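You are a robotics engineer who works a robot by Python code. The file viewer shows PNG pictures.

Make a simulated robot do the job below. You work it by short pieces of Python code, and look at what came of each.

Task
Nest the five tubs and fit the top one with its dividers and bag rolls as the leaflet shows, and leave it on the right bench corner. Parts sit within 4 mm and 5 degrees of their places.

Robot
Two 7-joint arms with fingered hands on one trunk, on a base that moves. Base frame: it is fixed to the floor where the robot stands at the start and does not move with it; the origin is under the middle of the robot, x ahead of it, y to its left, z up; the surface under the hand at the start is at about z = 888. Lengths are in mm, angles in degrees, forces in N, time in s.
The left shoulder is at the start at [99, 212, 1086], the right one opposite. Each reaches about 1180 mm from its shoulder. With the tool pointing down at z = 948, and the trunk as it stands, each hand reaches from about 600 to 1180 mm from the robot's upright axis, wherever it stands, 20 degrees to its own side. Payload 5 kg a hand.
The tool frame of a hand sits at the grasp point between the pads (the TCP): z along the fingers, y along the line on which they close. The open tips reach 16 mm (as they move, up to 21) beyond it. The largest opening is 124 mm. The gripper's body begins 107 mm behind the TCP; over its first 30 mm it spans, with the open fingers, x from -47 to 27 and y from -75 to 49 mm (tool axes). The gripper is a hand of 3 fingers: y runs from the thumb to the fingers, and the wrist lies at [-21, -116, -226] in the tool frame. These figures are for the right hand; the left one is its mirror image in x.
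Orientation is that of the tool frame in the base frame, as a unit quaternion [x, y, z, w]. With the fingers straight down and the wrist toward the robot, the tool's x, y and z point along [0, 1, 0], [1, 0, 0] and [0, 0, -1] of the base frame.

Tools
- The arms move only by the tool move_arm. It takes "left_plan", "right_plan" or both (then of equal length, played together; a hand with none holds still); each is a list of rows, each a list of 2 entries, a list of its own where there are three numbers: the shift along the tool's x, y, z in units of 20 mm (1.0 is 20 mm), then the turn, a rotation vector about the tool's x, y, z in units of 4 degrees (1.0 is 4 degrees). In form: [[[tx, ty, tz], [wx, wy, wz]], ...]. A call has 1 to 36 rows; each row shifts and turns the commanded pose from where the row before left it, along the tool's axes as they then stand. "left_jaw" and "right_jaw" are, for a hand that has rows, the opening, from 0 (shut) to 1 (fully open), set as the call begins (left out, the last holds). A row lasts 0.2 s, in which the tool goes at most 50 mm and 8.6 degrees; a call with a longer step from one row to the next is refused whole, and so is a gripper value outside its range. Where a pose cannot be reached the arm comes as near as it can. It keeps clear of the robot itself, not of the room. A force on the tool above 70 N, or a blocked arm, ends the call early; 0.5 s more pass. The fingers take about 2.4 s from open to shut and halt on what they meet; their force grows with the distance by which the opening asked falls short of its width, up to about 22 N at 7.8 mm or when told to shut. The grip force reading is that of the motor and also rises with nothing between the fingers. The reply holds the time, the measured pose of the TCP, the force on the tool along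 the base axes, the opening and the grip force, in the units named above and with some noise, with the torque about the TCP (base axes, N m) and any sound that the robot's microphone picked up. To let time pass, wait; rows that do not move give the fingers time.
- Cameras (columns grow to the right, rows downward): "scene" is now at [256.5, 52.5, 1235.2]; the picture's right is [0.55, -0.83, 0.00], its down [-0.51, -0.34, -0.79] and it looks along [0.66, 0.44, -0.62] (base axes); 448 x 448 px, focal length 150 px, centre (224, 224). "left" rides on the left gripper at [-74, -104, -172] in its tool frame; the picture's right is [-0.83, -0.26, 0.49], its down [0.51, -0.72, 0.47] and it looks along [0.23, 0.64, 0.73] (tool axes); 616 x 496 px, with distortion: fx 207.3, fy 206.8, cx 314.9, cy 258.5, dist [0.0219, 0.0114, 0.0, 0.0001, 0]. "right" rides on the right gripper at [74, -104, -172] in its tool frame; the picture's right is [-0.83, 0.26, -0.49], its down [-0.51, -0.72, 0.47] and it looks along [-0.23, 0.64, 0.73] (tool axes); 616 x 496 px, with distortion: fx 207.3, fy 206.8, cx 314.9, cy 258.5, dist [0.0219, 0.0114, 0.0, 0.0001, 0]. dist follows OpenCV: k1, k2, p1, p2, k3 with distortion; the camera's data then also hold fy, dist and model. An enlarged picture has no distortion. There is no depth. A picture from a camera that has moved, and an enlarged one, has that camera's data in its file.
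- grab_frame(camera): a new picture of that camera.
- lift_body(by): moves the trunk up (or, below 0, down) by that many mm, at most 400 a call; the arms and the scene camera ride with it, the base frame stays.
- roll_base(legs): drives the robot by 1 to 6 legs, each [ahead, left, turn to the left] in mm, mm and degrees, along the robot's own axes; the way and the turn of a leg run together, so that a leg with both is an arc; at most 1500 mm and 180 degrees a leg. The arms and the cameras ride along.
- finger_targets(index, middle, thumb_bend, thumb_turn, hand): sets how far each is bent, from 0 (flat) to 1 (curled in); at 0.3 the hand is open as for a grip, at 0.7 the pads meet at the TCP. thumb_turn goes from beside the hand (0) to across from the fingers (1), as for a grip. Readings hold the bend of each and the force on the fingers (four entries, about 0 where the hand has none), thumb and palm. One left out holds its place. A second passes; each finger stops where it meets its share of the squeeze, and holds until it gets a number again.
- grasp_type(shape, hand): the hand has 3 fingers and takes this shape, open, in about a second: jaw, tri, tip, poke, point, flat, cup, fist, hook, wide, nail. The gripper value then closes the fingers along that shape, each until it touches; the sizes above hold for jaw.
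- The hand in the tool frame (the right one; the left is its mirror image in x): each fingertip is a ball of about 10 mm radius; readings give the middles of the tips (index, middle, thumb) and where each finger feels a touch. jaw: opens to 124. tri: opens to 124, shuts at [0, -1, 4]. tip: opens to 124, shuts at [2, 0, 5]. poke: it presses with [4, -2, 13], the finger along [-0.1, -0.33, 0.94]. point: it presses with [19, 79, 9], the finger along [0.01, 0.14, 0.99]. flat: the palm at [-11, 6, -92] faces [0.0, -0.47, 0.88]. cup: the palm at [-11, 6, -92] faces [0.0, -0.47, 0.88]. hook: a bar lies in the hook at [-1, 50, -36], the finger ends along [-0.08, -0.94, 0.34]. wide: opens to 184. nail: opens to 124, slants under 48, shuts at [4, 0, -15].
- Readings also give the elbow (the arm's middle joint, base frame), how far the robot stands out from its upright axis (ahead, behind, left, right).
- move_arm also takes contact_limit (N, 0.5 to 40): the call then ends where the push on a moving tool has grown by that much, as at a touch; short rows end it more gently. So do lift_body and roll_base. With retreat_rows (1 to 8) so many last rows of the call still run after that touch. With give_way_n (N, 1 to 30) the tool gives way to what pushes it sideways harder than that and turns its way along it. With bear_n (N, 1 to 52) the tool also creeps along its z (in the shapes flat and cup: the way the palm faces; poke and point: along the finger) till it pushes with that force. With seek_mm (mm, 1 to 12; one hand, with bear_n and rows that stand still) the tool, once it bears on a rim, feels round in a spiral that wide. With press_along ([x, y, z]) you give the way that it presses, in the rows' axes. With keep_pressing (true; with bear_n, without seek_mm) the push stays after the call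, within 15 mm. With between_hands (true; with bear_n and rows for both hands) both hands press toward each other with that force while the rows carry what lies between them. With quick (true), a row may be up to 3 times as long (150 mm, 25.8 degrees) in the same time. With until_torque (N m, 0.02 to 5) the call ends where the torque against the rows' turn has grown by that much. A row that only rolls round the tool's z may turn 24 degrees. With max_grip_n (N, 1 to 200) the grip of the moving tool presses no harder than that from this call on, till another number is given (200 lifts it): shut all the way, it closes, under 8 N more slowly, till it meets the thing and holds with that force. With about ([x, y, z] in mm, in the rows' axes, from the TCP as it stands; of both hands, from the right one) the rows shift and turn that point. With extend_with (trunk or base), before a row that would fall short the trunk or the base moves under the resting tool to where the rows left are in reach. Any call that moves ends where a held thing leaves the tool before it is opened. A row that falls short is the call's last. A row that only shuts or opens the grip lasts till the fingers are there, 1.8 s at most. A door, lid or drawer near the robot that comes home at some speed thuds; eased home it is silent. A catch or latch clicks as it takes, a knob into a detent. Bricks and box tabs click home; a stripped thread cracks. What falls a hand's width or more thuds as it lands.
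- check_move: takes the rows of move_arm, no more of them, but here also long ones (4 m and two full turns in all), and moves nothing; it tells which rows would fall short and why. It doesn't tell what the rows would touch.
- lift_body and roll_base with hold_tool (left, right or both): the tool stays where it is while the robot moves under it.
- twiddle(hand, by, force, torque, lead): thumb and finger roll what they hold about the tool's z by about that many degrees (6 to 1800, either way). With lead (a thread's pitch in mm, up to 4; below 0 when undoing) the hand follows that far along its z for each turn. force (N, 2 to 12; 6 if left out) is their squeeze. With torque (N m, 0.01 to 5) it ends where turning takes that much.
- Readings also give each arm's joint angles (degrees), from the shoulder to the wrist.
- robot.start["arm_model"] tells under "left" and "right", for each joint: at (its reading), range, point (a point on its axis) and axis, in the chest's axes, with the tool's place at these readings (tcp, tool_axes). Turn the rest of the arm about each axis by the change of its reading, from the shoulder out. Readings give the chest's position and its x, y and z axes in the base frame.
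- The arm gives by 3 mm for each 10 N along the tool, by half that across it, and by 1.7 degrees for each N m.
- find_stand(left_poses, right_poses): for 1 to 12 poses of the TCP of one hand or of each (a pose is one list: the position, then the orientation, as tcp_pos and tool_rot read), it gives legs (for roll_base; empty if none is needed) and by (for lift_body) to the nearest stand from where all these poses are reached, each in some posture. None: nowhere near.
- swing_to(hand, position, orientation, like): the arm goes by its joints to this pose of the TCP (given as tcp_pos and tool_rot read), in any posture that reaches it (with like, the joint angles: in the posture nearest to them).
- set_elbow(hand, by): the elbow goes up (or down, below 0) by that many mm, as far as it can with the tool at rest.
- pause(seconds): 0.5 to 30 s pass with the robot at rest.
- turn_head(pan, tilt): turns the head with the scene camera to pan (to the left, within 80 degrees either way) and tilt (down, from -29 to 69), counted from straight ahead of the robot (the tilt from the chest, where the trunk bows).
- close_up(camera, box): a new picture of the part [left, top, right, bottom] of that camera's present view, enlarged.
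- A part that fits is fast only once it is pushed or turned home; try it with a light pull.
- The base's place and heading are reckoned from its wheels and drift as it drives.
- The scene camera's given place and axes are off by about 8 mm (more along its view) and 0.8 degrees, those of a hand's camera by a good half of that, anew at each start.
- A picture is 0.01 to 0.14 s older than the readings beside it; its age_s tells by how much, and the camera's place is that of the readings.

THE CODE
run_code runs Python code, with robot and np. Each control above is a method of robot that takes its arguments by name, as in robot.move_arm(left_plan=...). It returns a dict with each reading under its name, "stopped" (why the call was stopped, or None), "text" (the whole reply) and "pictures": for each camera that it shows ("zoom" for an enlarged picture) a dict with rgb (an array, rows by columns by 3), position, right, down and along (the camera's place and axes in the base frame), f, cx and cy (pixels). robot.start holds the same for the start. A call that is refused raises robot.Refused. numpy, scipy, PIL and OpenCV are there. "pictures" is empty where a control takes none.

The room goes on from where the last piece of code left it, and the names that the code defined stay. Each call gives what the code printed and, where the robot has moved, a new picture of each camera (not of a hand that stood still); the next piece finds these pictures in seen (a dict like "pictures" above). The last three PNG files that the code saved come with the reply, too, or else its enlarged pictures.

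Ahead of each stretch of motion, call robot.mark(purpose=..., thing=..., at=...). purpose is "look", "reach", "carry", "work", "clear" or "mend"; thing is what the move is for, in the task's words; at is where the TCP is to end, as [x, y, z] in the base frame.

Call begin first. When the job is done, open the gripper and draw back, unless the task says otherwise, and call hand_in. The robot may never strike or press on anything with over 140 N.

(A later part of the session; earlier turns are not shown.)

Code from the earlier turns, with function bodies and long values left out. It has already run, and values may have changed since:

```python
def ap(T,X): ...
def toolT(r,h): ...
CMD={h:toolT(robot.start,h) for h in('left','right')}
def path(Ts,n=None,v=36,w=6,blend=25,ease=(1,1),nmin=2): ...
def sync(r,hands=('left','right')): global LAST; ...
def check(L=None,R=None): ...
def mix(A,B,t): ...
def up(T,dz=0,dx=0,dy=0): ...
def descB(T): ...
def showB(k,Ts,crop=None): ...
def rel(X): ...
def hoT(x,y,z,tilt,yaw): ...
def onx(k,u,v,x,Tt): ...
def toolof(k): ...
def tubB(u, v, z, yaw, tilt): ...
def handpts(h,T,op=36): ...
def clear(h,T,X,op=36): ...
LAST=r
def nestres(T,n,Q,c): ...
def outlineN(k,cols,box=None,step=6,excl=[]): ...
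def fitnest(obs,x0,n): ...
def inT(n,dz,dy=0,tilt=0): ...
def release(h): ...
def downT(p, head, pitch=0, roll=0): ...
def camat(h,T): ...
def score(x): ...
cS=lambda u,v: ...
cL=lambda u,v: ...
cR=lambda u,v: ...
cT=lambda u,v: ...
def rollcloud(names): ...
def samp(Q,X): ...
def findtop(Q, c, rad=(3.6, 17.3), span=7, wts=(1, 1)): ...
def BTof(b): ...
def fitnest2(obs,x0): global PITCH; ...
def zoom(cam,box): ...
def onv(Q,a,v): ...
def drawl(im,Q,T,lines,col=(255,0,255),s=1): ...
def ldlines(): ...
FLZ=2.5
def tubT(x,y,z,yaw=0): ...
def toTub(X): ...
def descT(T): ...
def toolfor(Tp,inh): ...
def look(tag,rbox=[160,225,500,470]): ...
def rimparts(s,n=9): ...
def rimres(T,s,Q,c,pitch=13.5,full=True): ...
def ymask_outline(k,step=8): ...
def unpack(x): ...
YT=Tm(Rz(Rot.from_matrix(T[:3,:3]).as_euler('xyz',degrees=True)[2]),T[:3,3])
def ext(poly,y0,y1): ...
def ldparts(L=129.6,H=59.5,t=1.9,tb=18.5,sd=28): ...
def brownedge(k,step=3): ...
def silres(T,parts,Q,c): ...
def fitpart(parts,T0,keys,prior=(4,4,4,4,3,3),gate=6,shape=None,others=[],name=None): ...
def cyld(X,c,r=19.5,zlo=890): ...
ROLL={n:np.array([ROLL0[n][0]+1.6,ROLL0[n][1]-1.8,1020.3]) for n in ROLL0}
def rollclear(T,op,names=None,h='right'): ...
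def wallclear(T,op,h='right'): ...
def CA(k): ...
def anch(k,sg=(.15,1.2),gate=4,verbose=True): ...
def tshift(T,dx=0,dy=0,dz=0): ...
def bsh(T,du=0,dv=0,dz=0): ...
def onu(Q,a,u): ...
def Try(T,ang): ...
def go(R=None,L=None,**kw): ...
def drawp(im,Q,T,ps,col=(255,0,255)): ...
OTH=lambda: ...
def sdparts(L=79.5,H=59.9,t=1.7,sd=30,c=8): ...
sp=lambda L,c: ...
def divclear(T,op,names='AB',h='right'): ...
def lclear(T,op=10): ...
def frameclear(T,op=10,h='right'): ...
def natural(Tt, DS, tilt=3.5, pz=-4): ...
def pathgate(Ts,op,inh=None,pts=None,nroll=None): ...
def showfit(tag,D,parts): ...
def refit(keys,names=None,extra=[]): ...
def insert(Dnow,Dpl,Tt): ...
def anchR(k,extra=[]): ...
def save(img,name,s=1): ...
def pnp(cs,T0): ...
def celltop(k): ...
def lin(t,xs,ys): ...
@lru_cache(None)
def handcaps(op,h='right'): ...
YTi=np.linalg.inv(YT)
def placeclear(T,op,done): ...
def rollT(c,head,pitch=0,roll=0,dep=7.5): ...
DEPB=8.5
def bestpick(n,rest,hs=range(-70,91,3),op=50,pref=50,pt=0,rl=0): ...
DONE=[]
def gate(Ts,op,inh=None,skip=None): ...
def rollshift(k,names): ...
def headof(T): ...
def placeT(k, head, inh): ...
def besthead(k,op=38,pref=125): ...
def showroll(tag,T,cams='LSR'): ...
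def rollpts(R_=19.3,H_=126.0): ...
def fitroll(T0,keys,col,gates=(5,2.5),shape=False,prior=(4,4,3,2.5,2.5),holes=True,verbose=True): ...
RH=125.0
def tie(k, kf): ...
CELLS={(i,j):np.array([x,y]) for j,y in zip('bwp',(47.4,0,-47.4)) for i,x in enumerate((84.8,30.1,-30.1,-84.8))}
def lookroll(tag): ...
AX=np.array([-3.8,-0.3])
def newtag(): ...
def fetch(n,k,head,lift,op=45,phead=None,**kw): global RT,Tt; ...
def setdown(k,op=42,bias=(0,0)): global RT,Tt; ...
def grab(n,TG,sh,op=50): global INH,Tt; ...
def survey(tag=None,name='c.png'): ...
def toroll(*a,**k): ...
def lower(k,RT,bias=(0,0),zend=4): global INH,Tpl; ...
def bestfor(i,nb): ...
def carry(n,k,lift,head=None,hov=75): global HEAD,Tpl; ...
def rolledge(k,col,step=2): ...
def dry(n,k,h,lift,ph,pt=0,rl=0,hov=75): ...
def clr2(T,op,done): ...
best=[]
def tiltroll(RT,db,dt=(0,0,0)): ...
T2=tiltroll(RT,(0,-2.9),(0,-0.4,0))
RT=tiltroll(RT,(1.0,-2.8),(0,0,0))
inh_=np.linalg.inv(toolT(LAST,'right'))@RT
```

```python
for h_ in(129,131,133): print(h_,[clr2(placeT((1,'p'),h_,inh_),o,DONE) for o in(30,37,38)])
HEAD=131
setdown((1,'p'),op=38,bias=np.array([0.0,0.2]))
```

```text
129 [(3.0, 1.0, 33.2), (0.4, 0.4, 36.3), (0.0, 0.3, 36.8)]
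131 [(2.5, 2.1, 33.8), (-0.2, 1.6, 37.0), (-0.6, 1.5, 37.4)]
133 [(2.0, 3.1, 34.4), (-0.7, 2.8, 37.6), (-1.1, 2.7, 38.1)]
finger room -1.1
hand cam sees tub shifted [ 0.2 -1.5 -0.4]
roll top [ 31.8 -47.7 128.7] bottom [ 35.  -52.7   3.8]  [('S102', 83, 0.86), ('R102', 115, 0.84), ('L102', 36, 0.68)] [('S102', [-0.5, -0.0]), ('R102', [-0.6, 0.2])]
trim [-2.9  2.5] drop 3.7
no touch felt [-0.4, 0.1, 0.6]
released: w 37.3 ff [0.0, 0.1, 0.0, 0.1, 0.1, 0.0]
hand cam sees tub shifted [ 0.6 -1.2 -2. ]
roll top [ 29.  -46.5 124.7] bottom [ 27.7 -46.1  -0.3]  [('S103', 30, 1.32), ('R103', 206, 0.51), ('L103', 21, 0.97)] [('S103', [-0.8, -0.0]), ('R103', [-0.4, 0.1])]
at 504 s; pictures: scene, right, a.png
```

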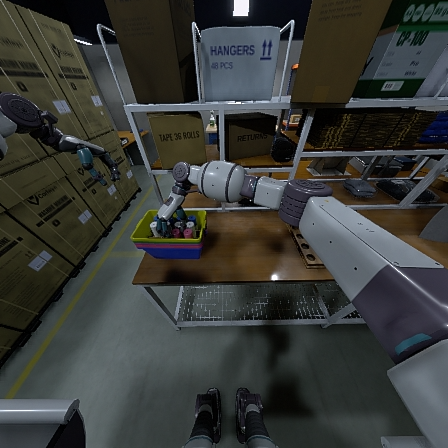

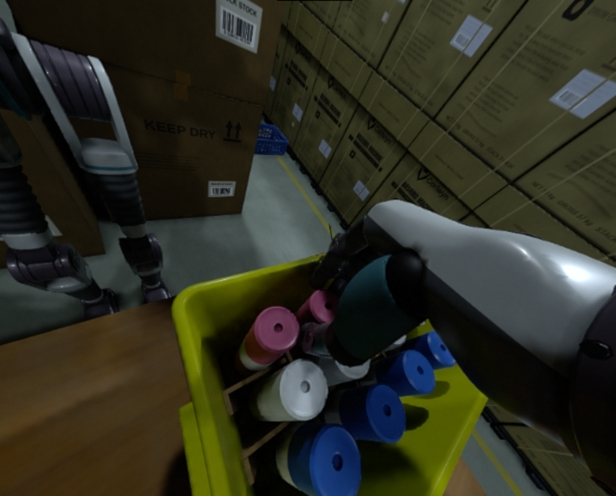

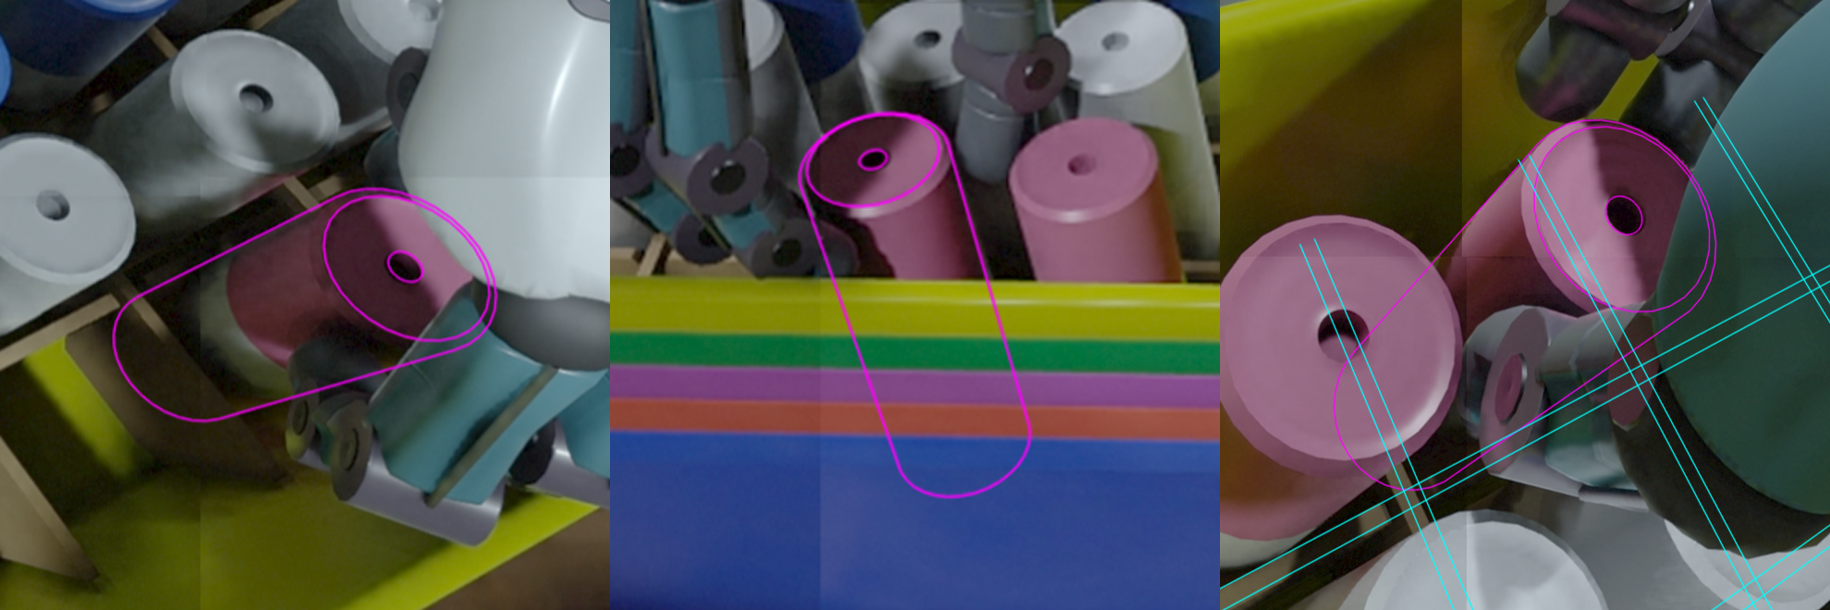

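```python
for k,dn in[((2,'p'),DONE),((3,'p'),DONE+[(2,'p')])]:
  print(k)
  for pt,rl in[(0,0),(3,4),(5,6),(3,9),(5,0)]:
    print(pt,rl,[(h_,clr2(rollT(celltop(k),h_,pt,rl,DEPB),39,dn)) for h_ in range(116,137,4)])
k=(3,'p'); dn=DONE+[(2,'p')]
for pt,rl in[(0,0),(0,-6),(5,-6),(-5,0),(-5,6),(5,0)]:
    print(pt,rl,[(h_,clr2(rollT(celltop(k),h_,pt,rl,DEPB),39,dn)) for h_ in range(48,69,4)])
# other order: 3 before 2
k=(3,'p'); print('3 first',[(h_,clr2(rollT(celltop(k),h_,0,0,DEPB),39,DONE)) for h_ in range(56,125,8)])
k=(2,'p'); dn=DONE+[(3,'p')]
for pt,rl in[(0,0),(5,6),(3,9)]: print('2 last',pt,rl,[(h_,clr2(rollT(celltop(k),h_,pt,rl,DEPB),39,dn)) for h_ in range(120,141,4)])
```

```text
(2, 'p')
0 0 [(116, (4.9, 0.6, 26.9)), (120, (3.0, 2.4, 29.1)), (124, (1.3, 4.5, 31.3)), (128, (-0.3, 6.7, 33.5)), (132, (-1.7, 7.5, 35.7)), (136, (-3.0, 5.1, 38.0))]
3 4 [(116, (7.0, 0.4, 26.7)), (120, (5.2, 2.5, 29.1)), (124, (3.5, 4.7, 31.3)), (128, (2.0, 7.1, 33.6)), (132, (0.7, 6.6, 35.8)), (136, (-0.4, 4.1, 38.0))]
5 6 [(116, (8.2, 0.4, 26.5)), (120, (6.4, 2.5, 29.1)), (124, (4.8, 4.9, 31.4)), (128, (3.4, 6.3, 33.6)), (132, (2.0, 6.0, 35.8)), (136, (0.9, 3.5, 38.1))]
3 9 [(116, (8.5, 1.4, 26.4)), (120, (6.7, 3.6, 29.1)), (124, (5.0, 5.9, 31.5)), (128, (3.4, 7.7, 33.7)), (132, (2.0, 5.5, 36.0)), (136, (0.8, 3.0, 38.2))]
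5 0 [(116, (6.5, -1.0, 26.9)), (120, (4.8, 1.1, 29.1)), (124, (3.2, 3.4, 31.3)), (128, (1.8, 5.9, 33.5)), (132, (0.6, 6.1, 35.7)), (136, (-0.5, 4.8, 37.9))]
(3, 'p')
0 0 [(116, (-1.5, -3.7, 31.0)), (120, (-0.5, -1.8, 32.7)), (124, (0.7, 0.3, 34.3)), (128, (-0.3, 2.5, 35.9)), (132, (-1.7, 4.8, 37.4)), (136, (-3.0, 5.1, 38.8))]
3 4 [(116, (-0.6, -4.0, 31.0)), (120, (0.2, -1.9, 32.7)), (124, (1.2, 0.4, 34.4)), (128, (2.0, 2.8, 35.9)), (132, (0.7, 4.1, 37.4)), (136, (-0.4, 4.1, 38.8))]
5 6 [(116, (0.3, -4.1, 31.1)), (120, (1.0, -1.9, 32.8)), (124, (1.9, 0.5, 34.4)), (128, (3.1, 3.0, 35.9)), (132, (2.0, 2.9, 37.4)), (136, (0.9, 3.3, 38.4))]
3 9 [(116, (-1.8, -2.9, 31.2)), (120, (-1.0, -0.7, 32.8)), (124, (-0.0, 1.5, 34.5)), (128, (1.1, 3.8, 36.0)), (132, (2.0, 4.3, 37.5)), (136, (0.8, 3.0, 38.9))]
5 0 [(116, (1.2, -5.4, 30.9)), (120, (2.1, -3.2, 32.6)), (124, (3.2, -0.8, 34.2)), (128, (1.8, 1.6, 35.8)), (132, (0.6, 2.7, 37.3)), (136, (-0.5, 2.7, 38.3))]
0 0 [(48, (6.6, 9.1, -4.6)), (52, (7.5, 6.7, -2.3)), (56, (6.7, 4.3, -0.2)), (60, (6.1, 2.0, 2.1)), (64, (5.7, -0.2, 4.3)), (68, (4.8, -2.2, 6.5))]
0 -6 [(48, (4.8, 10.2, -4.4)), (52, (5.8, 7.8, -2.3)), (56, (5.1, 5.4, -0.1)), (60, (4.7, 3.0, 2.1)), (64, (4.4, 0.7, 4.3)), (68, (4.3, -1.5, 6.5))]
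5 -6 [(48, (2.0, 9.8, -4.4)), (52, (3.9, 7.2, -2.3)), (56, (6.1, 4.6, -0.2)), (60, (7.0, 2.1, 2.0)), (64, (6.7, -0.4, 4.2)), (68, (6.7, -2.9, 6.4))]
-5 0 [(48, (6.1, 9.8, -4.6)), (52, (5.0, 7.5, -2.3)), (56, (4.1, 5.3, -0.2)), (60, (3.5, 3.2, 2.0)), (64, (3.0, 1.1, 4.2)), (68, (1.3, -0.8, 6.4))]
-5 6 [(48, (7.8, 8.9, -4.8)), (52, (6.6, 6.7, -2.4)), (56, (5.6, 4.6, -0.1)), (60, (4.7, 2.5, 2.1)), (64, (3.9, 0.5, 4.3)), (68, (1.8, -1.3, 6.5))]
5 0 [(48, (4.0, 8.5, -4.6)), (52, (6.1, 5.9, -2.3)), (56, (8.3, 3.3, -0.2)), (60, (8.2, 0.8, 2.0)), (64, (7.9, -1.6, 4.3)), (68, (7.6, -3.9, 6.5))]
3 first [(56, (6.7, 40.7, -0.2)), (64, (5.7, 38.3, 4.3)), (72, (3.0, 34.0, 8.7)), (80, (0.2, 28.9, 13.1)), (88, (-1.8, 23.8, 17.4)), (96, (-2.8, 18.9, 21.6)), (104, (-2.9, 14.4, 25.5)), (112, (-2.2, 10.6, 29.2)), (120, (-0.5, 7.8, 32.7))]
2 last 0 0 [(120, (3.0, 2.4, -11.1)), (124, (1.3, 4.5, -9.5)), (128, (-0.3, 6.7, -6.7)), (132, (-1.7, 7.5, -3.9)), (136, (-3.0, 5.1, -0.9)), (140, (-4.0, 2.7, 1.8))]
2 last 5 6 [(120, (6.4, 2.5, -11.0)), (124, (4.8, 4.9, -9.0)), (128, (3.4, 6.3, -6.9)), (132, (2.0, 6.0, -4.4)), (136, (0.9, 3.5, -1.6)), (140, (-0.1, 0.9, 1.2))]
2 last 3 9 [(120, (6.7, 3.6, -11.5)), (124, (5.0, 5.9, -10.6)), (128, (3.4, 7.7, -7.9)), (132, (2.0, 5.5, -5.0)), (136, (0.8, 3.0, -2.1)), (140, (-0.3, 0.5, 0.8))]
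at 504 s; pictures: none, as the robot has not moved
```

```python
_gate=gate
def gate(Ts,op,inh=None,skip=None):
    if inh is None and op==43: op=max(36,LAST['right_grip_width'])
    return _gate(Ts,op,inh,skip)
AX0=np.array(AX,float); AX=np.array([-1.8,-0.3])
h=bestpick('R2',['L0'],pref=75,pt=5,rl=6)
Ts=dry('R2',(2,'p'),h,[(0,0,55,0),(40,-150,165,0.25)],124,5,6)
fetch('R2',(2,'p'),h,[(0,0,55,0),(40,-150,165,0.25)],phead=124,pt=5,rl=6)
```

```text
R2 heading 74 clear 81.9
27 {'tub': 54.7, 'roll': 86.2, 'frame': 122.1, 'left': 142, 'p-roll': 113.4, 'p-rim': 28.0, 'p-done': 12.2}
place clear 5.868184890034289 (array([1276.47,  151.52, 1067.66]), array([174.97,  -5.98,  34.52]))
22 {'tub': -0.4, 'roll': 15.4, 'frame': 122.1, 'left': 213}
{'R2': ([-1.1, -2.4], 2.3), 'L0': ([-0.5, -5.1], 1.4)}
shift [-1.1 -2.4]
(0, 'b') L [-1.2  0.9] 2.8 S [0.4 0.9] 2.8 tri [-0.1  1.4 -0.9]
(1, 'b') L [-2.5  2.3] 2.5 S [-1.3  2.4] 2.9 tri [-1.8  2.7 -0.7]
(2, 'b') L [-1.8  0. ] 2.5 S [-0.8 -0. ] 2.7 tri [-1.3  0.4 -0.6]
(3, 'b') L [0.6 0.7] 2.4 S [1.2 0.7] 2.7 tri [ 0.9  0.9 -0.4]
(0, 'w') L [-1.2  1.1] 3.2 S [0.3 1.2] 3.0 tri [-0.2  1.5 -0.8]
(1, 'w') L [0. 1.] 3.0 S [1.4 1.3] 2.9 tri [ 0.9  1.4 -0.6]
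(2, 'w') L [-1.9  1.5] 3.1 S [-0.8  1.8] 2.9 tri [-1.3  1.9 -0.5]
(3, 'w') L [ 0.5 -1.4] 3.0 S [ 1.4 -1.2] 3.0 tri [ 0.9 -1.1 -0.4]
(0, 'p') L [-0.3  0.5] 3.3 S [1.3 0.3] 3.0 tri [ 0.8  0.7 -0.9]
(1, 'p') L [-1.4  1. ] 3.3 S [-0.2  0.7] 2.9 tri [-0.7  1.1 -0.7]
at grasp err (tool) [-1.8 -0.6 -1.6] w 43.5 ff [0.0, 0.0, 0.1, 0.1, 0.0, 0.0]
grip w 30.4 gf 8.2 [5.3, 1.5, 0.0, 0.0, 7.2, 0.0] [[6.2, 17.7, 4.3], [-11.0, 15.0, 4.7], [1.2, -20.3, 3.7]]
inh [ 0.9  1.  -2.5]
27 {'tub': 54.7, 'roll': 83.6, 'frame': 119.8, 'left': 141, 'p-roll': 111.5, 'p-rim': 28.1, 'p-done': 12.2}
first rows [[0.0, -0.0, 6.0], [-0.0, 0.0, 23.0], [1.0, -5.0, 49.0], [8.0, -29.0, 76.0]]
t 517.7 stopped: None | base [2196.4, 575.4, -163.8] out [784.0, 260.0, 726.0, 279.0] trunk [-561.0, 2.0]
  right tcp [1705.0, 132.9, 1143.7] off [-2.23 -2.57  1.44] 0.4deg F [0.6, 0.2, -1.7] M [0.02, 0.02, 0.0] w 30.4 gf 12.3 ff [7.9, 3.7, 0.1, 0.0, 10.0, 0.1]
    q [91.5, 0.5, -83.4, 64.9, 121.8, -77.4, -62.0] elbow [1683.8, 616.0, 1332.8] tips [[8.7, 25.3, 5.6], [-15.2, 20.8, 4.7], [-0.1, -28.0, 2.9]]
  * right_touch [[6.0, 17.7, 4.1], [-11.0, 15.1, 5.1], [0.7, -19.7, 4.5]]
  * right joints allow a turn about the tool's z of [220.0, -60.0]
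hand cam sees tub shifted [ 0.5 -1.6 -0.5]
roll top [-29.7 -46.6 202.6] bottom [-27.4 -48.4  77.7]  [('L106', 97, 0.84), ('S106', 187, 0.61), ('R106', 254, 0.43)] [('S106', [0.3, 0.0]), ('R106', [0.3, -0.4])]
in hand [ 1.6 -0.8 -5.4]
at 518 s; pictures: scene, right, b.png, c.png, a.png
```

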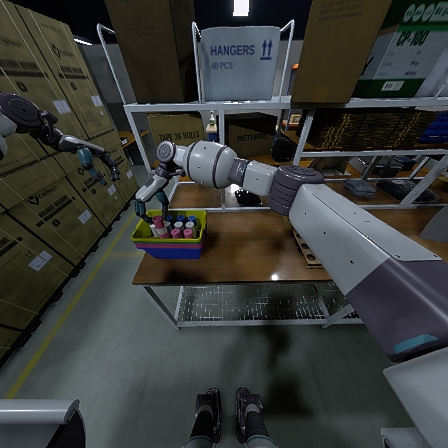

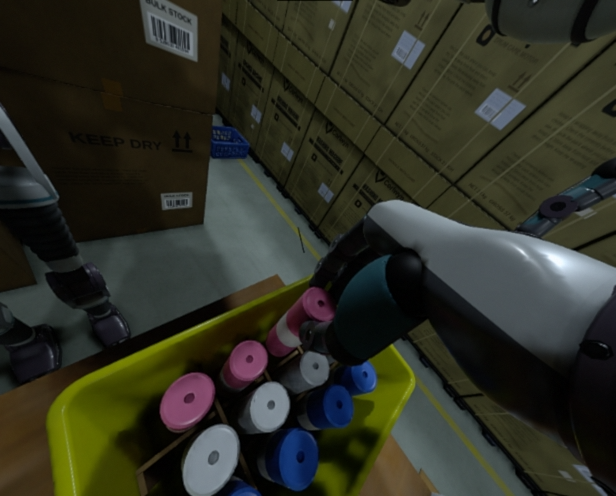

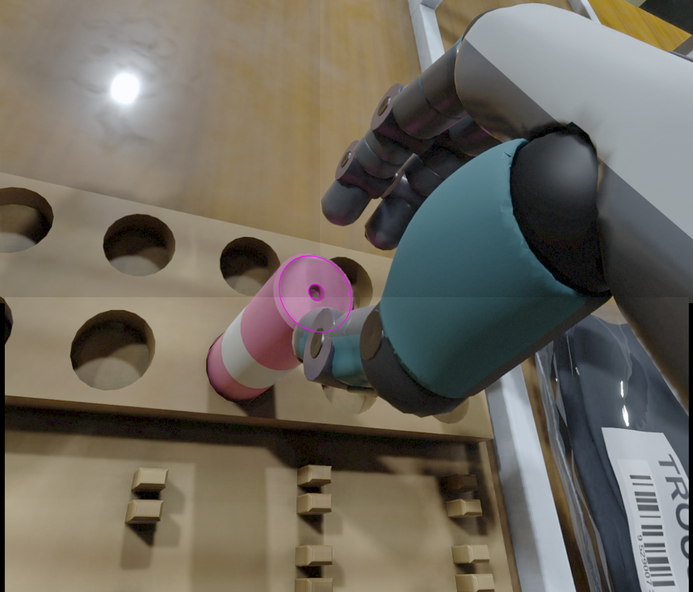

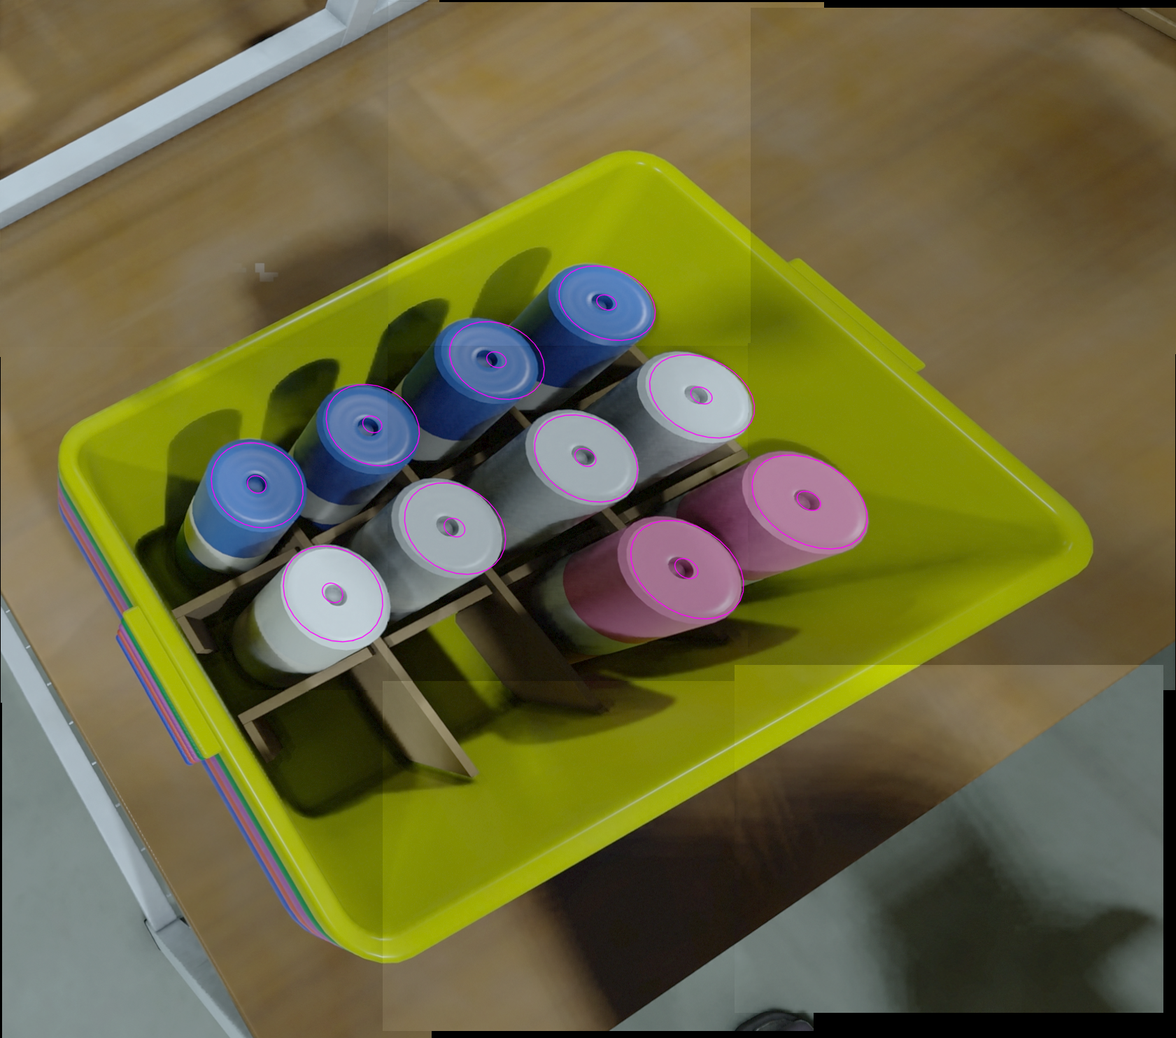

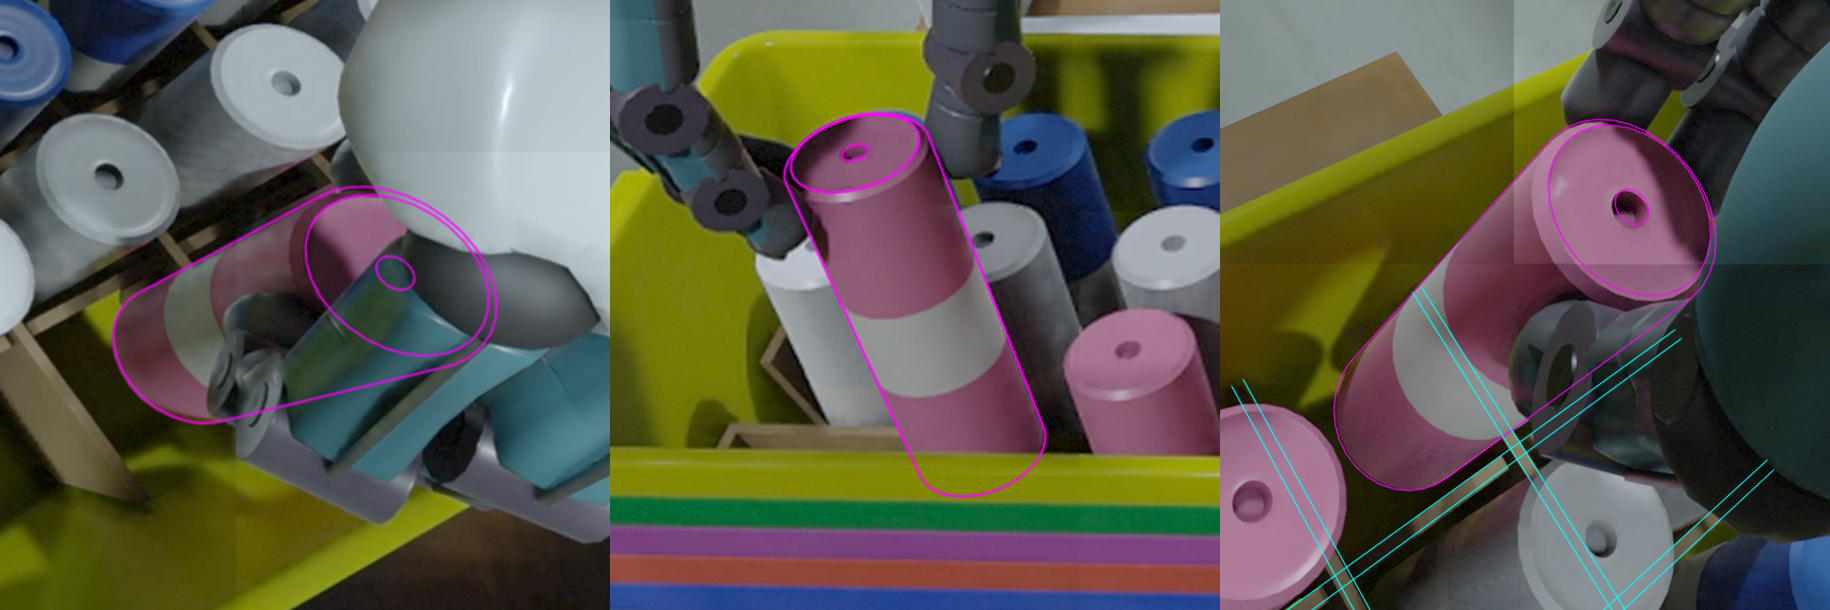

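```python
inh_=np.linalg.inv(toolT(LAST,'right'))@RT
sc={h_:clr2(placeT((2,'p'),h_,inh_),40,DONE) for h_ in range(116,130,2)}; print(sc)
HEAD=max(sc,key=lambda h_:min(sc[h_])-0.1*abs(h_-124)); print(HEAD)
setdown((2,'p'),op=40,bias=np.array([0.4,-0.2]))
```

```text
{116: (10.6, 3.7, 22.4), 118: (9.6, 4.9, 23.7), 120: (8.5, 5.7, 24.9), 122: (7.6, 5.7, 26.1), 124: (6.6, 5.7, 27.4), 126: (5.7, 5.3, 28.6), 128: (4.8, 4.1, 29.8)}
124
finger room 5.6
hand cam sees tub shifted [ 3.7 -0.6 -0.3]
roll top [-30.9 -48.6 130.3] bottom [-30.8 -49.    5.3]  [('S107', 72, 1.38), ('R107', 391, 0.58), ('L107', 26, 0.62)] [('S107', [-2.0, -1.3]), ('R107', [-0.4, 0.2])]
trim [1.2 1.2] drop 5.3
t 522.4 stopped: stopped in row 3 (right hand): the force on the tool changed by as much as was asked; the commanded pose now lies on the row's line, as far along as the tool got | base [2196.4, 575.4, -163.8] out [784.0, 260.0, 726.0, 280.0] trunk [-561.0, 2.0]
  right tcp [1704.9, 134.5, 1064.9] off [-2.16 -2.03  4.14] 0.4deg F [0.1, 0.5, 0.6] M [0.05, 0.07, -0.02] w 29.2 gf 11.6 ff [7.6, 3.8, 0.1, 0.0, 10.7, 0.1]
    q [86.8, 0.7, -86.0, 64.5, 119.1, -73.5, -65.7] elbow [1690.7, 618.2, 1291.0] tips [[8.7, 25.3, 5.6], [-16.3, 21.5, 4.9], [0.5, -27.8, 4.5]]
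  * right_touch [[5.9, 18.3, 3.8], [-10.3, 14.5, 4.8], [1.5, -19.9, 3.9]]
  * right joints allow a turn about the tool's z of [230.0, -70.0]
  * stopped in row 3 (right hand) the force on the tool changed by as much as was asked; the commanded pose now lies on the row's line, as far along as the tool got
released: w 40.0 ff [0.0, 0.1, 0.0, 0.0, 0.1, 0.0]
hand cam sees tub shifted [ 5.  -0.4  0.3]
roll top [-31.4 -48.1 124.9] bottom [-32.7 -49.9  -0.1]  [('S108', 71, 1.3), ('R108', 480, 0.63)] [('S108', [-3.2, -0.1]), ('R108', [-0.4, 0.1])]
at 524 s; pictures: scene, right, a.png
```

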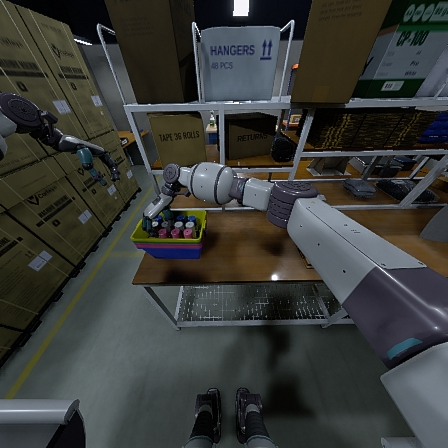

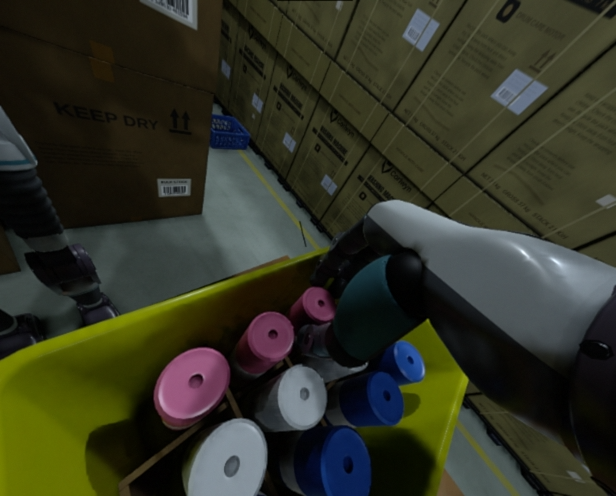

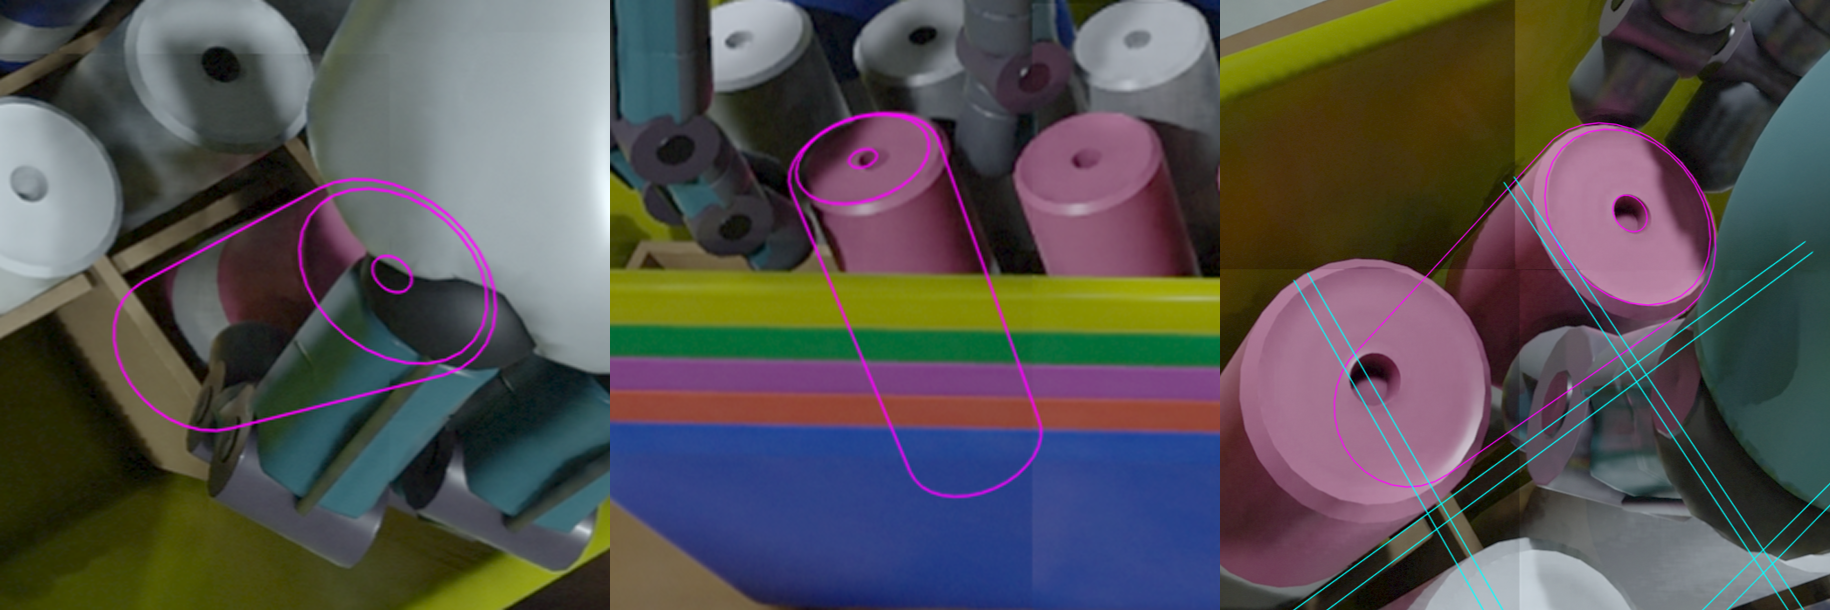

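```python
for k in[(2,'p'),(1,'p'),(1,'w')]:
    b,sb,_=findtop(CA('S108'),tubT(*CELLS[k],RH)[:3,3],wts=(1,.7),span=8); a,sa,_=findtop(CA('R108'),tubT(*CELLS[k],RH)[:3,3],wts=(1,.7),span=9)
    print(k,'S',np.round(toTub(b)[:2]-CELLS[k],1),round(sb,1),'R',np.round(toTub(a)[:2]-CELLS[k],1),round(sa,1))
```

```text
(2, 'p') S [ 1.7 -0.8] 2.3 R [-1.7 -0.4] 3.4
(1, 'p') S [-0.3  0.5] 2.8 R [-3.7  0.9] 3.9
(1, 'w') S [1.3 1.1] 2.7 R [-2.3 -1.1] 2.5
at 524 s; pictures: none, as the robot has not moved
```

```python
AX=np.array([-2.8,-0.3])
for pt,rl in[(5,6),(0,0),(3,4)]:
    print(pt,rl,[(h_,frameclear(rollT(ROLL['L0'],h_,pt,rl,DEPB),46),frameclear(up(rollT(ROLL['L0'],h_,pt,rl,DEPB),60),40)[0]) for h_ in range(50,101,10)])
    print([(h_,clr2(rollT(celltop((3,'p')),h_,pt,rl,DEPB),39,DONE)) for h_ in(58,62,124,127,130,133)])
Ts=dry('L0',(3,'p'),75,[(0,0,58,0),(60,-15,115,0.08),(120,-160,175,0.3)],128,5,6)
```

```text
5 6 [(50, (-6.4, 'm'), -5.0), (60, (1.2, 'm'), 1.7), (70, (-3.9, 'w'), -7.7), (80, (-26.4, 'w'), -32.3), (90, (-44.3, 'w'), -56.4), (100, (-48.2, 'w'), -70.0)]
[(58, (10.2, -0.2, 0.1)), (62, (9.6, -2.5, 2.3)), (124, (1.3, 1.5, 34.0)), (127, (2.1, 2.9, 35.2)), (130, (3.1, 2.9, 36.4)), (133, (2.4, 3.0, 37.5))]
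0 0 [(50, (-4.6, 'm'), -3.8), (60, (5.9, 'm'), 6.0), (70, (8.6, 'w'), 8.3), (80, (-11.5, 'w'), -12.0), (90, (-31.6, 'w'), -32.4), (100, (-50.6, 'w'), -52.2)]
[(58, (6.9, 2.2, -0.0)), (62, (6.3, 0.0, 2.2)), (124, (0.1, 1.2, 33.9)), (127, (0.8, 2.9, 35.1)), (130, (-0.3, 4.6, 36.3)), (133, (-1.4, 5.8, 37.4))]
3 4 [(50, (-6.3, 'm'), -4.9), (60, (2.4, 'm'), 2.9), (70, (-0.9, 'w'), -2.8), (80, (-23.0, 'w'), -25.8), (90, (-43.2, 'w'), -48.4), (100, (-54.1, 'w'), -70.0)]
[(58, (8.8, 0.7, 0.0)), (62, (8.2, -1.6, 2.3)), (124, (0.7, 1.4, 33.9)), (127, (1.5, 3.2, 35.2)), (130, (2.0, 4.2, 36.3)), (133, (1.0, 4.2, 37.4))]
29 {'tub': 53.7, 'roll': 99, 'frame': -20.0, 'left': 96, 'p-roll': 99, 'p-rim': 25.0, 'p-done': 11.9}
place clear 2.1820042817881156 (array([1274.8 ,   97.57, 1067.76]), array([174.97,  -5.98,  38.52]))
at 524 s; pictures: none, as the robot has not moved
```

```python
ERR={(2,'p'):(1.3,-0.2),(3,'w'):(0.9,-1.1),(2,'w'):(-1.3,1.9)}
def clr3(T,op):
    p,rad,lab=handcaps(op); X=ap(YTi@T,p)
    w=placeclear(T,op,[]); d=np.min([cyld(X,np.r_[np.array(CELLS[k])+e,RH+FLZ]) for k,e in ERR.items()],0)-rad
    return round(w,1),round(float(d[lab=='t'].min()),1),round(float(d[lab!='t'].min()),1)
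res=[]
for ax in(-3.8,-1.5):
  AX=np.array([ax,-0.3])
  for pt in(-6,-3,0,3,6):
    for rl in(-6,0,4,8):
        pk={h_:min(frameclear(rollT(ROLL['L0'],h_,pt,rl,DEPB),45)[0],frameclear(up(rollT(ROLL['L0'],h_,pt,rl,DEPB),50),40)[0]) for h_ in list(range(-50,-20,6))+list(range(54,82,2))}
        hk=max([h_ for h_ in pk if h_>0],key=pk.get); hn=max([h_ for h_ in pk if h_<0],key=pk.get)
        for rng in(range(54,68,1),range(122,138,1)):
            pl_={h_:clr3(rollT(celltop((3,'p')),h_,pt,rl,DEPB),38) for h_ in rng}; hp=max(pl_,key=lambda h_:min(pl_[h_][0]+1.5,*pl_[h_][1:]))
            res.append((round(min(pl_[hp][0]+1.5,*pl_[hp][1:],pk[hk]-2),1),ax,pt,rl,hk,pk[hk],hn,pk[hn],hp,pl_[hp]))
for r_ in sorted(res,reverse=True)[:14]: print(r_)
```

```text
(4.0, -1.5, 3, 0, 68, 12.5, -50, 16.9, 128, (2.5, 4.9, 34.0))
(3.9, -3.8, 3, 4, 66, 7.3, -50, 21.5, 128, (2.4, 4.0, 34.9))
(3.2, -1.5, 3, 4, 66, 5.2, -50, 23.8, 130, (2.0, 4.1, 34.9))
(3.1, -1.5, 6, 4, 66, 7.0, -50, 24.8, 124, (1.8, 3.1, 32.5))
(3.1, -1.5, 6, 0, 70, 14.4, -50, 18.1, 125, (2.8, 3.1, 32.8))
(3.1, -1.5, 3, -6, 76, 21.2, -50, 6.7, 127, (1.6, 3.3, 33.6))
(3.1, -3.8, -3, -6, 72, 21.0, -50, 4.1, 63, (3.4, 3.1, 3.4))
(3.1, -3.8, -6, 0, 64, 8.6, -50, 13.9, 63, (3.2, 3.1, 3.3))
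(3.1, -3.8, -6, -6, 72, 20.5, -50, 2.9, 63, (1.6, 3.7, 3.4))
(3.0, -1.5, 6, -6, 76, 22.2, -50, 8.4, 128, (2.5, 3.0, 33.8))
(3.0, -3.8, 6, 4, 66, 9.3, -50, 22.6, 127, (3.9, 3.0, 34.5))
(3.0, -3.8, 6, 0, 70, 16.7, -50, 16.0, 129, (2.2, 3.0, 35.1))
(2.8, -1.5, 0, 0, 68, 11.1, -50, 16.5, 129, (1.3, 5.5, 34.5))
(2.8, -1.5, 0, -6, 74, 20.5, -50, 6.2, 125, (1.4, 2.8, 32.9))
at 524 s; pictures: none, as the robot has not moved
```

```python
AX=np.array([-2.2,-0.3])
lift=[(0,0,58,0),(60,-12,115,0.0),(140,-160,175,0.25)]
Ts=dry('L0',(3,'p'),68,lift,128,3,1)
TG_=rollT(ROLL['L0'],68,3,1,DEPB); T0=toolT(LAST,'right')
for via in[(0,0,0),(50,40,0),(80,60,0)]:
    m1=mix(T0,TG_,0.35); m1[2,3]=T0[2,3]+62; m2=mix(T0,TG_,0.85); m2[2,3]=TG_[2,3]+85
    Ts=path([T0,up(T0,62),m1,bsh(m2,*via),up(TG_,66),up(TG_,34)],v=44,w=7.6,blend=30,ease=(1.3,1.2)); print(via); gate(Ts,43); print([frameclear(T,40)[0] for T in Ts[-12:]])
```

```text
29 {'tub': 53.5, 'roll': 99, 'frame': 12.4, 'left': 103, 'p-roll': 99, 'p-rim': 25.3, 'p-done': 11.4}
place clear 1.9077730993130455 (array([1274.76,   97.31, 1067.53]), array([177.  ,  -1.  ,  38.05]))
(0, 0, 0)
23 {'tub': 0.8, 'roll': 16.7, 'frame': 12.3, 'left': 154}
[88.8, 79.6, 70.5, 61.5, 52.5, 43.6, 34.6, 25.8, 17.2, 13.0, 12.3, 12.3]
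(50, 40, 0)
24 {'tub': 0.8, 'roll': 16.7, 'frame': 12.3, 'left': 154}
[103.6, 100.4, 97.3, 94.3, 91.3, 88.3, 77.1, 52.0, 26.3, 14.1, 12.3, 12.3]
(80, 60, 0)
25 {'tub': 0.8, 'roll': 16.7, 'frame': 12.3, 'left': 154}
[115.4, 115.5, 115.6, 115.8, 116.0, 113.8, 92.5, 60.0, 29.0, 14.4, 12.3, 12.3]
at 524 s; pictures: none, as the robot has not moved
```

```python
fetch('L0',(3,'p'),68,lift,phead=128,pt=3,rl=1,via=(15,10,0))
```

```text
23 {'tub': 0.8, 'roll': 16.7, 'frame': 12.3, 'left': 154}
NOT MOVED: right hand would fall short: row 21, 22 (row 21: the arm is stretched; short by 19.0 mm and 1.0 degrees; the last pose is in reach with the trunk moved by -50.0 mm; with extend_with the robot looks for a place from which the rows are in reach)
right fingertips at the last pose, as now bent (base frame): [[1224.0, 693.0, 1047.0], [1199.0, 694.0, 1047.0], [1221.0, 754.0, 1044.0]]
at 524 s; pictures: scene
```

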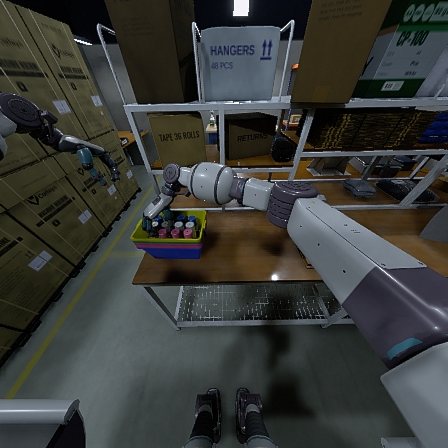

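```python
print([(h_,frameclear(rollT(ROLL['L0'],h_,3,1,DEPB),45),frameclear(up(rollT(ROLL['L0'],h_,3,1,DEPB),50),40)[0]) for h_ in range(-60,-29,5)])
hk=-48
lift=[(0,0,58,0),(45,-60,125,0.08),(110,-190,175,0.3)]
Tc=dry('L0',(3,'p'),hk,lift,128,3,1)
TG_=rollT(ROLL['L0'],hk,3,1,DEPB); sync(LAST,('right',)); T0=CMD['right']
m1=mix(T0,TG_,0.35); m1[2,3]=T0[2,3]+62; m2=mix(T0,TG_,0.85); m2[2,3]=TG_[2,3]+85
Ts=path([T0,up(T0,62),m1,m2,up(TG_,66),up(TG_,34)],v=44,w=7.6,blend=30,ease=(1.3,1.2)); gate(Ts,43)
print([int(descB(T)[1][2]) for T in Ts]); print([int(descB(T)[1][2]) for T in Tc])
print(check(R=Ts[1::2]+[TG_]+Tc[1::2][:35-len(Ts[1::2])]))
```

```text
[(-60, (17.7, 'c'), 17.7), (-55, (20.3, 'p'), 20.3), (-50, (17.9, 'p'), 17.9), (-45, (15.7, 'p'), 15.7), (-40, (13.8, 'p'), 13.8), (-35, (11.2, 'i'), 11.5), (-30, (7.7, 'i'), 8.0)]
32 {'tub': 53.5, 'roll': 99, 'frame': 17.0, 'left': 103, 'p-roll': 99, 'p-rim': 24.2, 'p-done': 12.4}
place clear 1.907773099313058 (array([1274.76,   97.31, 1067.53]), array([177.  ,  -1.  ,  38.05]))
29 {'tub': 0.8, 'roll': 16.7, 'frame': 13.6, 'left': 153}
[34, 34, 33, 27, 19, 12, 4, -2, -9, -17, -24, -31, -39, -46, -53, -61, -68, -75, -83, -90, -97, -105, -112, -119, -127, -134, -137, -137, -137]
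[-137, -137, -137, -133, -127, -121, -114, -107, -99, -92, -85, -78, -70, -63, -56, -49, -41, -34, -27, -20, -12, -5, 1, 8, 16, 23, 30, 36, 38, 38, 38, 38]
every row is in reach
right fingertips at the last pose, as now bent (base frame): [[1753.0, 75.0, 1140.0], [1739.0, 54.0, 1140.0], [1698.0, 103.0, 1138.0]]
at 524 s; pictures: scene
```

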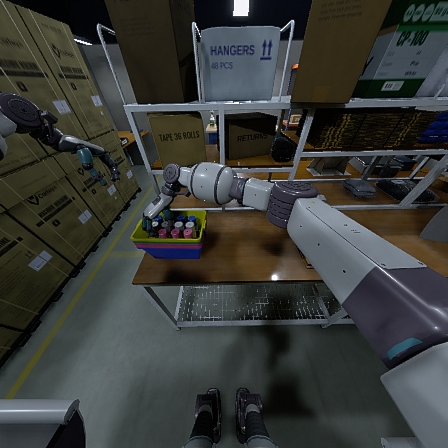

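```python
fetch('L0',(3,'p'),hk,lift,phead=128,pt=3,rl=1)
```

```text
29 {'tub': 0.8, 'roll': 16.7, 'frame': 13.6, 'left': 153}
{'L0': ([0.8, -0.0], 2.1)}
shift [ 0.8 -0. ]
(0, 'b') L [-1.2  0.9] 2.9 S [0.5 1.1] 2.9 tri [-0.   1.5 -0.9]
(1, 'b') L [-2.5  2.3] 2.5 S [-1.3  2.4] 2.7 tri [-1.8  2.7 -0.7]
(2, 'b') L [-2.1 -0.1] 2.5 S [-0.8 -0. ] 2.7 tri [-1.4  0.3 -0.7]
(3, 'b') L [0.3 0.5] 2.4 S [1.2 0.5] 2.7 tri [ 0.7  0.8 -0.5]
(0, 'w') L [-1.2  1.1] 3.1 S [0.3 1.4] 3.0 tri [-0.1  1.5 -0.7]
(1, 'w') L [0. 1.] 3.0 S [1.4 1.3] 3.0 tri [ 0.9  1.4 -0.6]
(2, 'w') L [-1.9  1.5] 3.1 S [-0.8  1.6] 2.8 tri [-1.3  1.8 -0.5]
(3, 'w') L [ 0.5 -1.4] 3.0 S [ 1.4 -1.2] 3.0 tri [ 0.9 -1.1 -0.4]
(0, 'p') L [-0.3  0.5] 3.3 S [1.5 0.1] 3.1 tri [ 0.9  0.7 -1.1]
(1, 'p') L [-1.4  1. ] 3.3 S [-0.2  0.7] 2.8 tri [-0.7  1.1 -0.7]
(2, 'p') L [ 0.5 -0.3] 3.4 S [ 1.7 -0.8] 3.2 tri [ 1.1 -0.3 -0.8]
at grasp err (tool) [-0.2 -1.1 -0.9] w 43.6 ff [0.1, 0.0, 0.0, 0.0, 0.0, 0.1]
grip w 30.0 gf 9.9 [6.2, 2.9, 0.0, 0.1, 8.6, 0.0] [[7.4, 17.9, 4.5], [-12.1, 16.9, 4.8], [-0.7, -17.7, 4.4]]
inh [-1.9  1.1 -2.9]
32 {'tub': 53.3, 'roll': 99, 'frame': 17.7, 'left': 104, 'p-roll': 99, 'p-rim': 24.4, 'p-done': 12.5}
first rows [[0.0, 0.0, 6.0], [-0.0, -0.0, 22.0], [2.0, -2.0, 49.0], [14.0, -19.0, 79.0]]
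t 539.9 stopped: None | base [2196.4, 575.4, -163.8] out [784.0, 260.0, 726.0, 283.0] trunk [-561.0, 2.0]
  right tcp [1720.4, 84.8, 1143.1] off [-1.23  0.45  1.04] 0.3deg F [0.3, -0.2, 0.1] M [0.0, 0.02, -0.03] w 30.4 gf 12.2 ff [8.2, 3.2, 0.0, 0.1, 11.3, 0.1]
    q [94.0, -4.7, -86.6, 61.4, 122.0, -74.0, -66.8] elbow [1697.1, 571.8, 1353.6] tips [[8.7, 25.1, 5.3], [-16.1, 24.6, 3.7], [0.1, -26.2, 3.4]]
  * right_touch [[6.9, 19.0, 5.2], [-11.9, 17.6, 4.5], [-1.0, -18.0, 4.2]]
  * right joints allow a turn about the tool's z of [200.0, -50.0]
hand cam sees tub shifted [ 0.9 -2.  -1. ]
roll top [-84.6 -50.3 202.2] bottom [-86.3 -50.7  77.2]  [('L111', 78, 0.73), ('S111', 186, 0.46), ('R111', 172, 0.47)] [('S111', [0.1, 0.2]), ('R111', [0.8, -0.3])]
in hand [-1.5  2.7 -5.4]
at 540 s; pictures: scene, right, b.png, c.png, a.png
```

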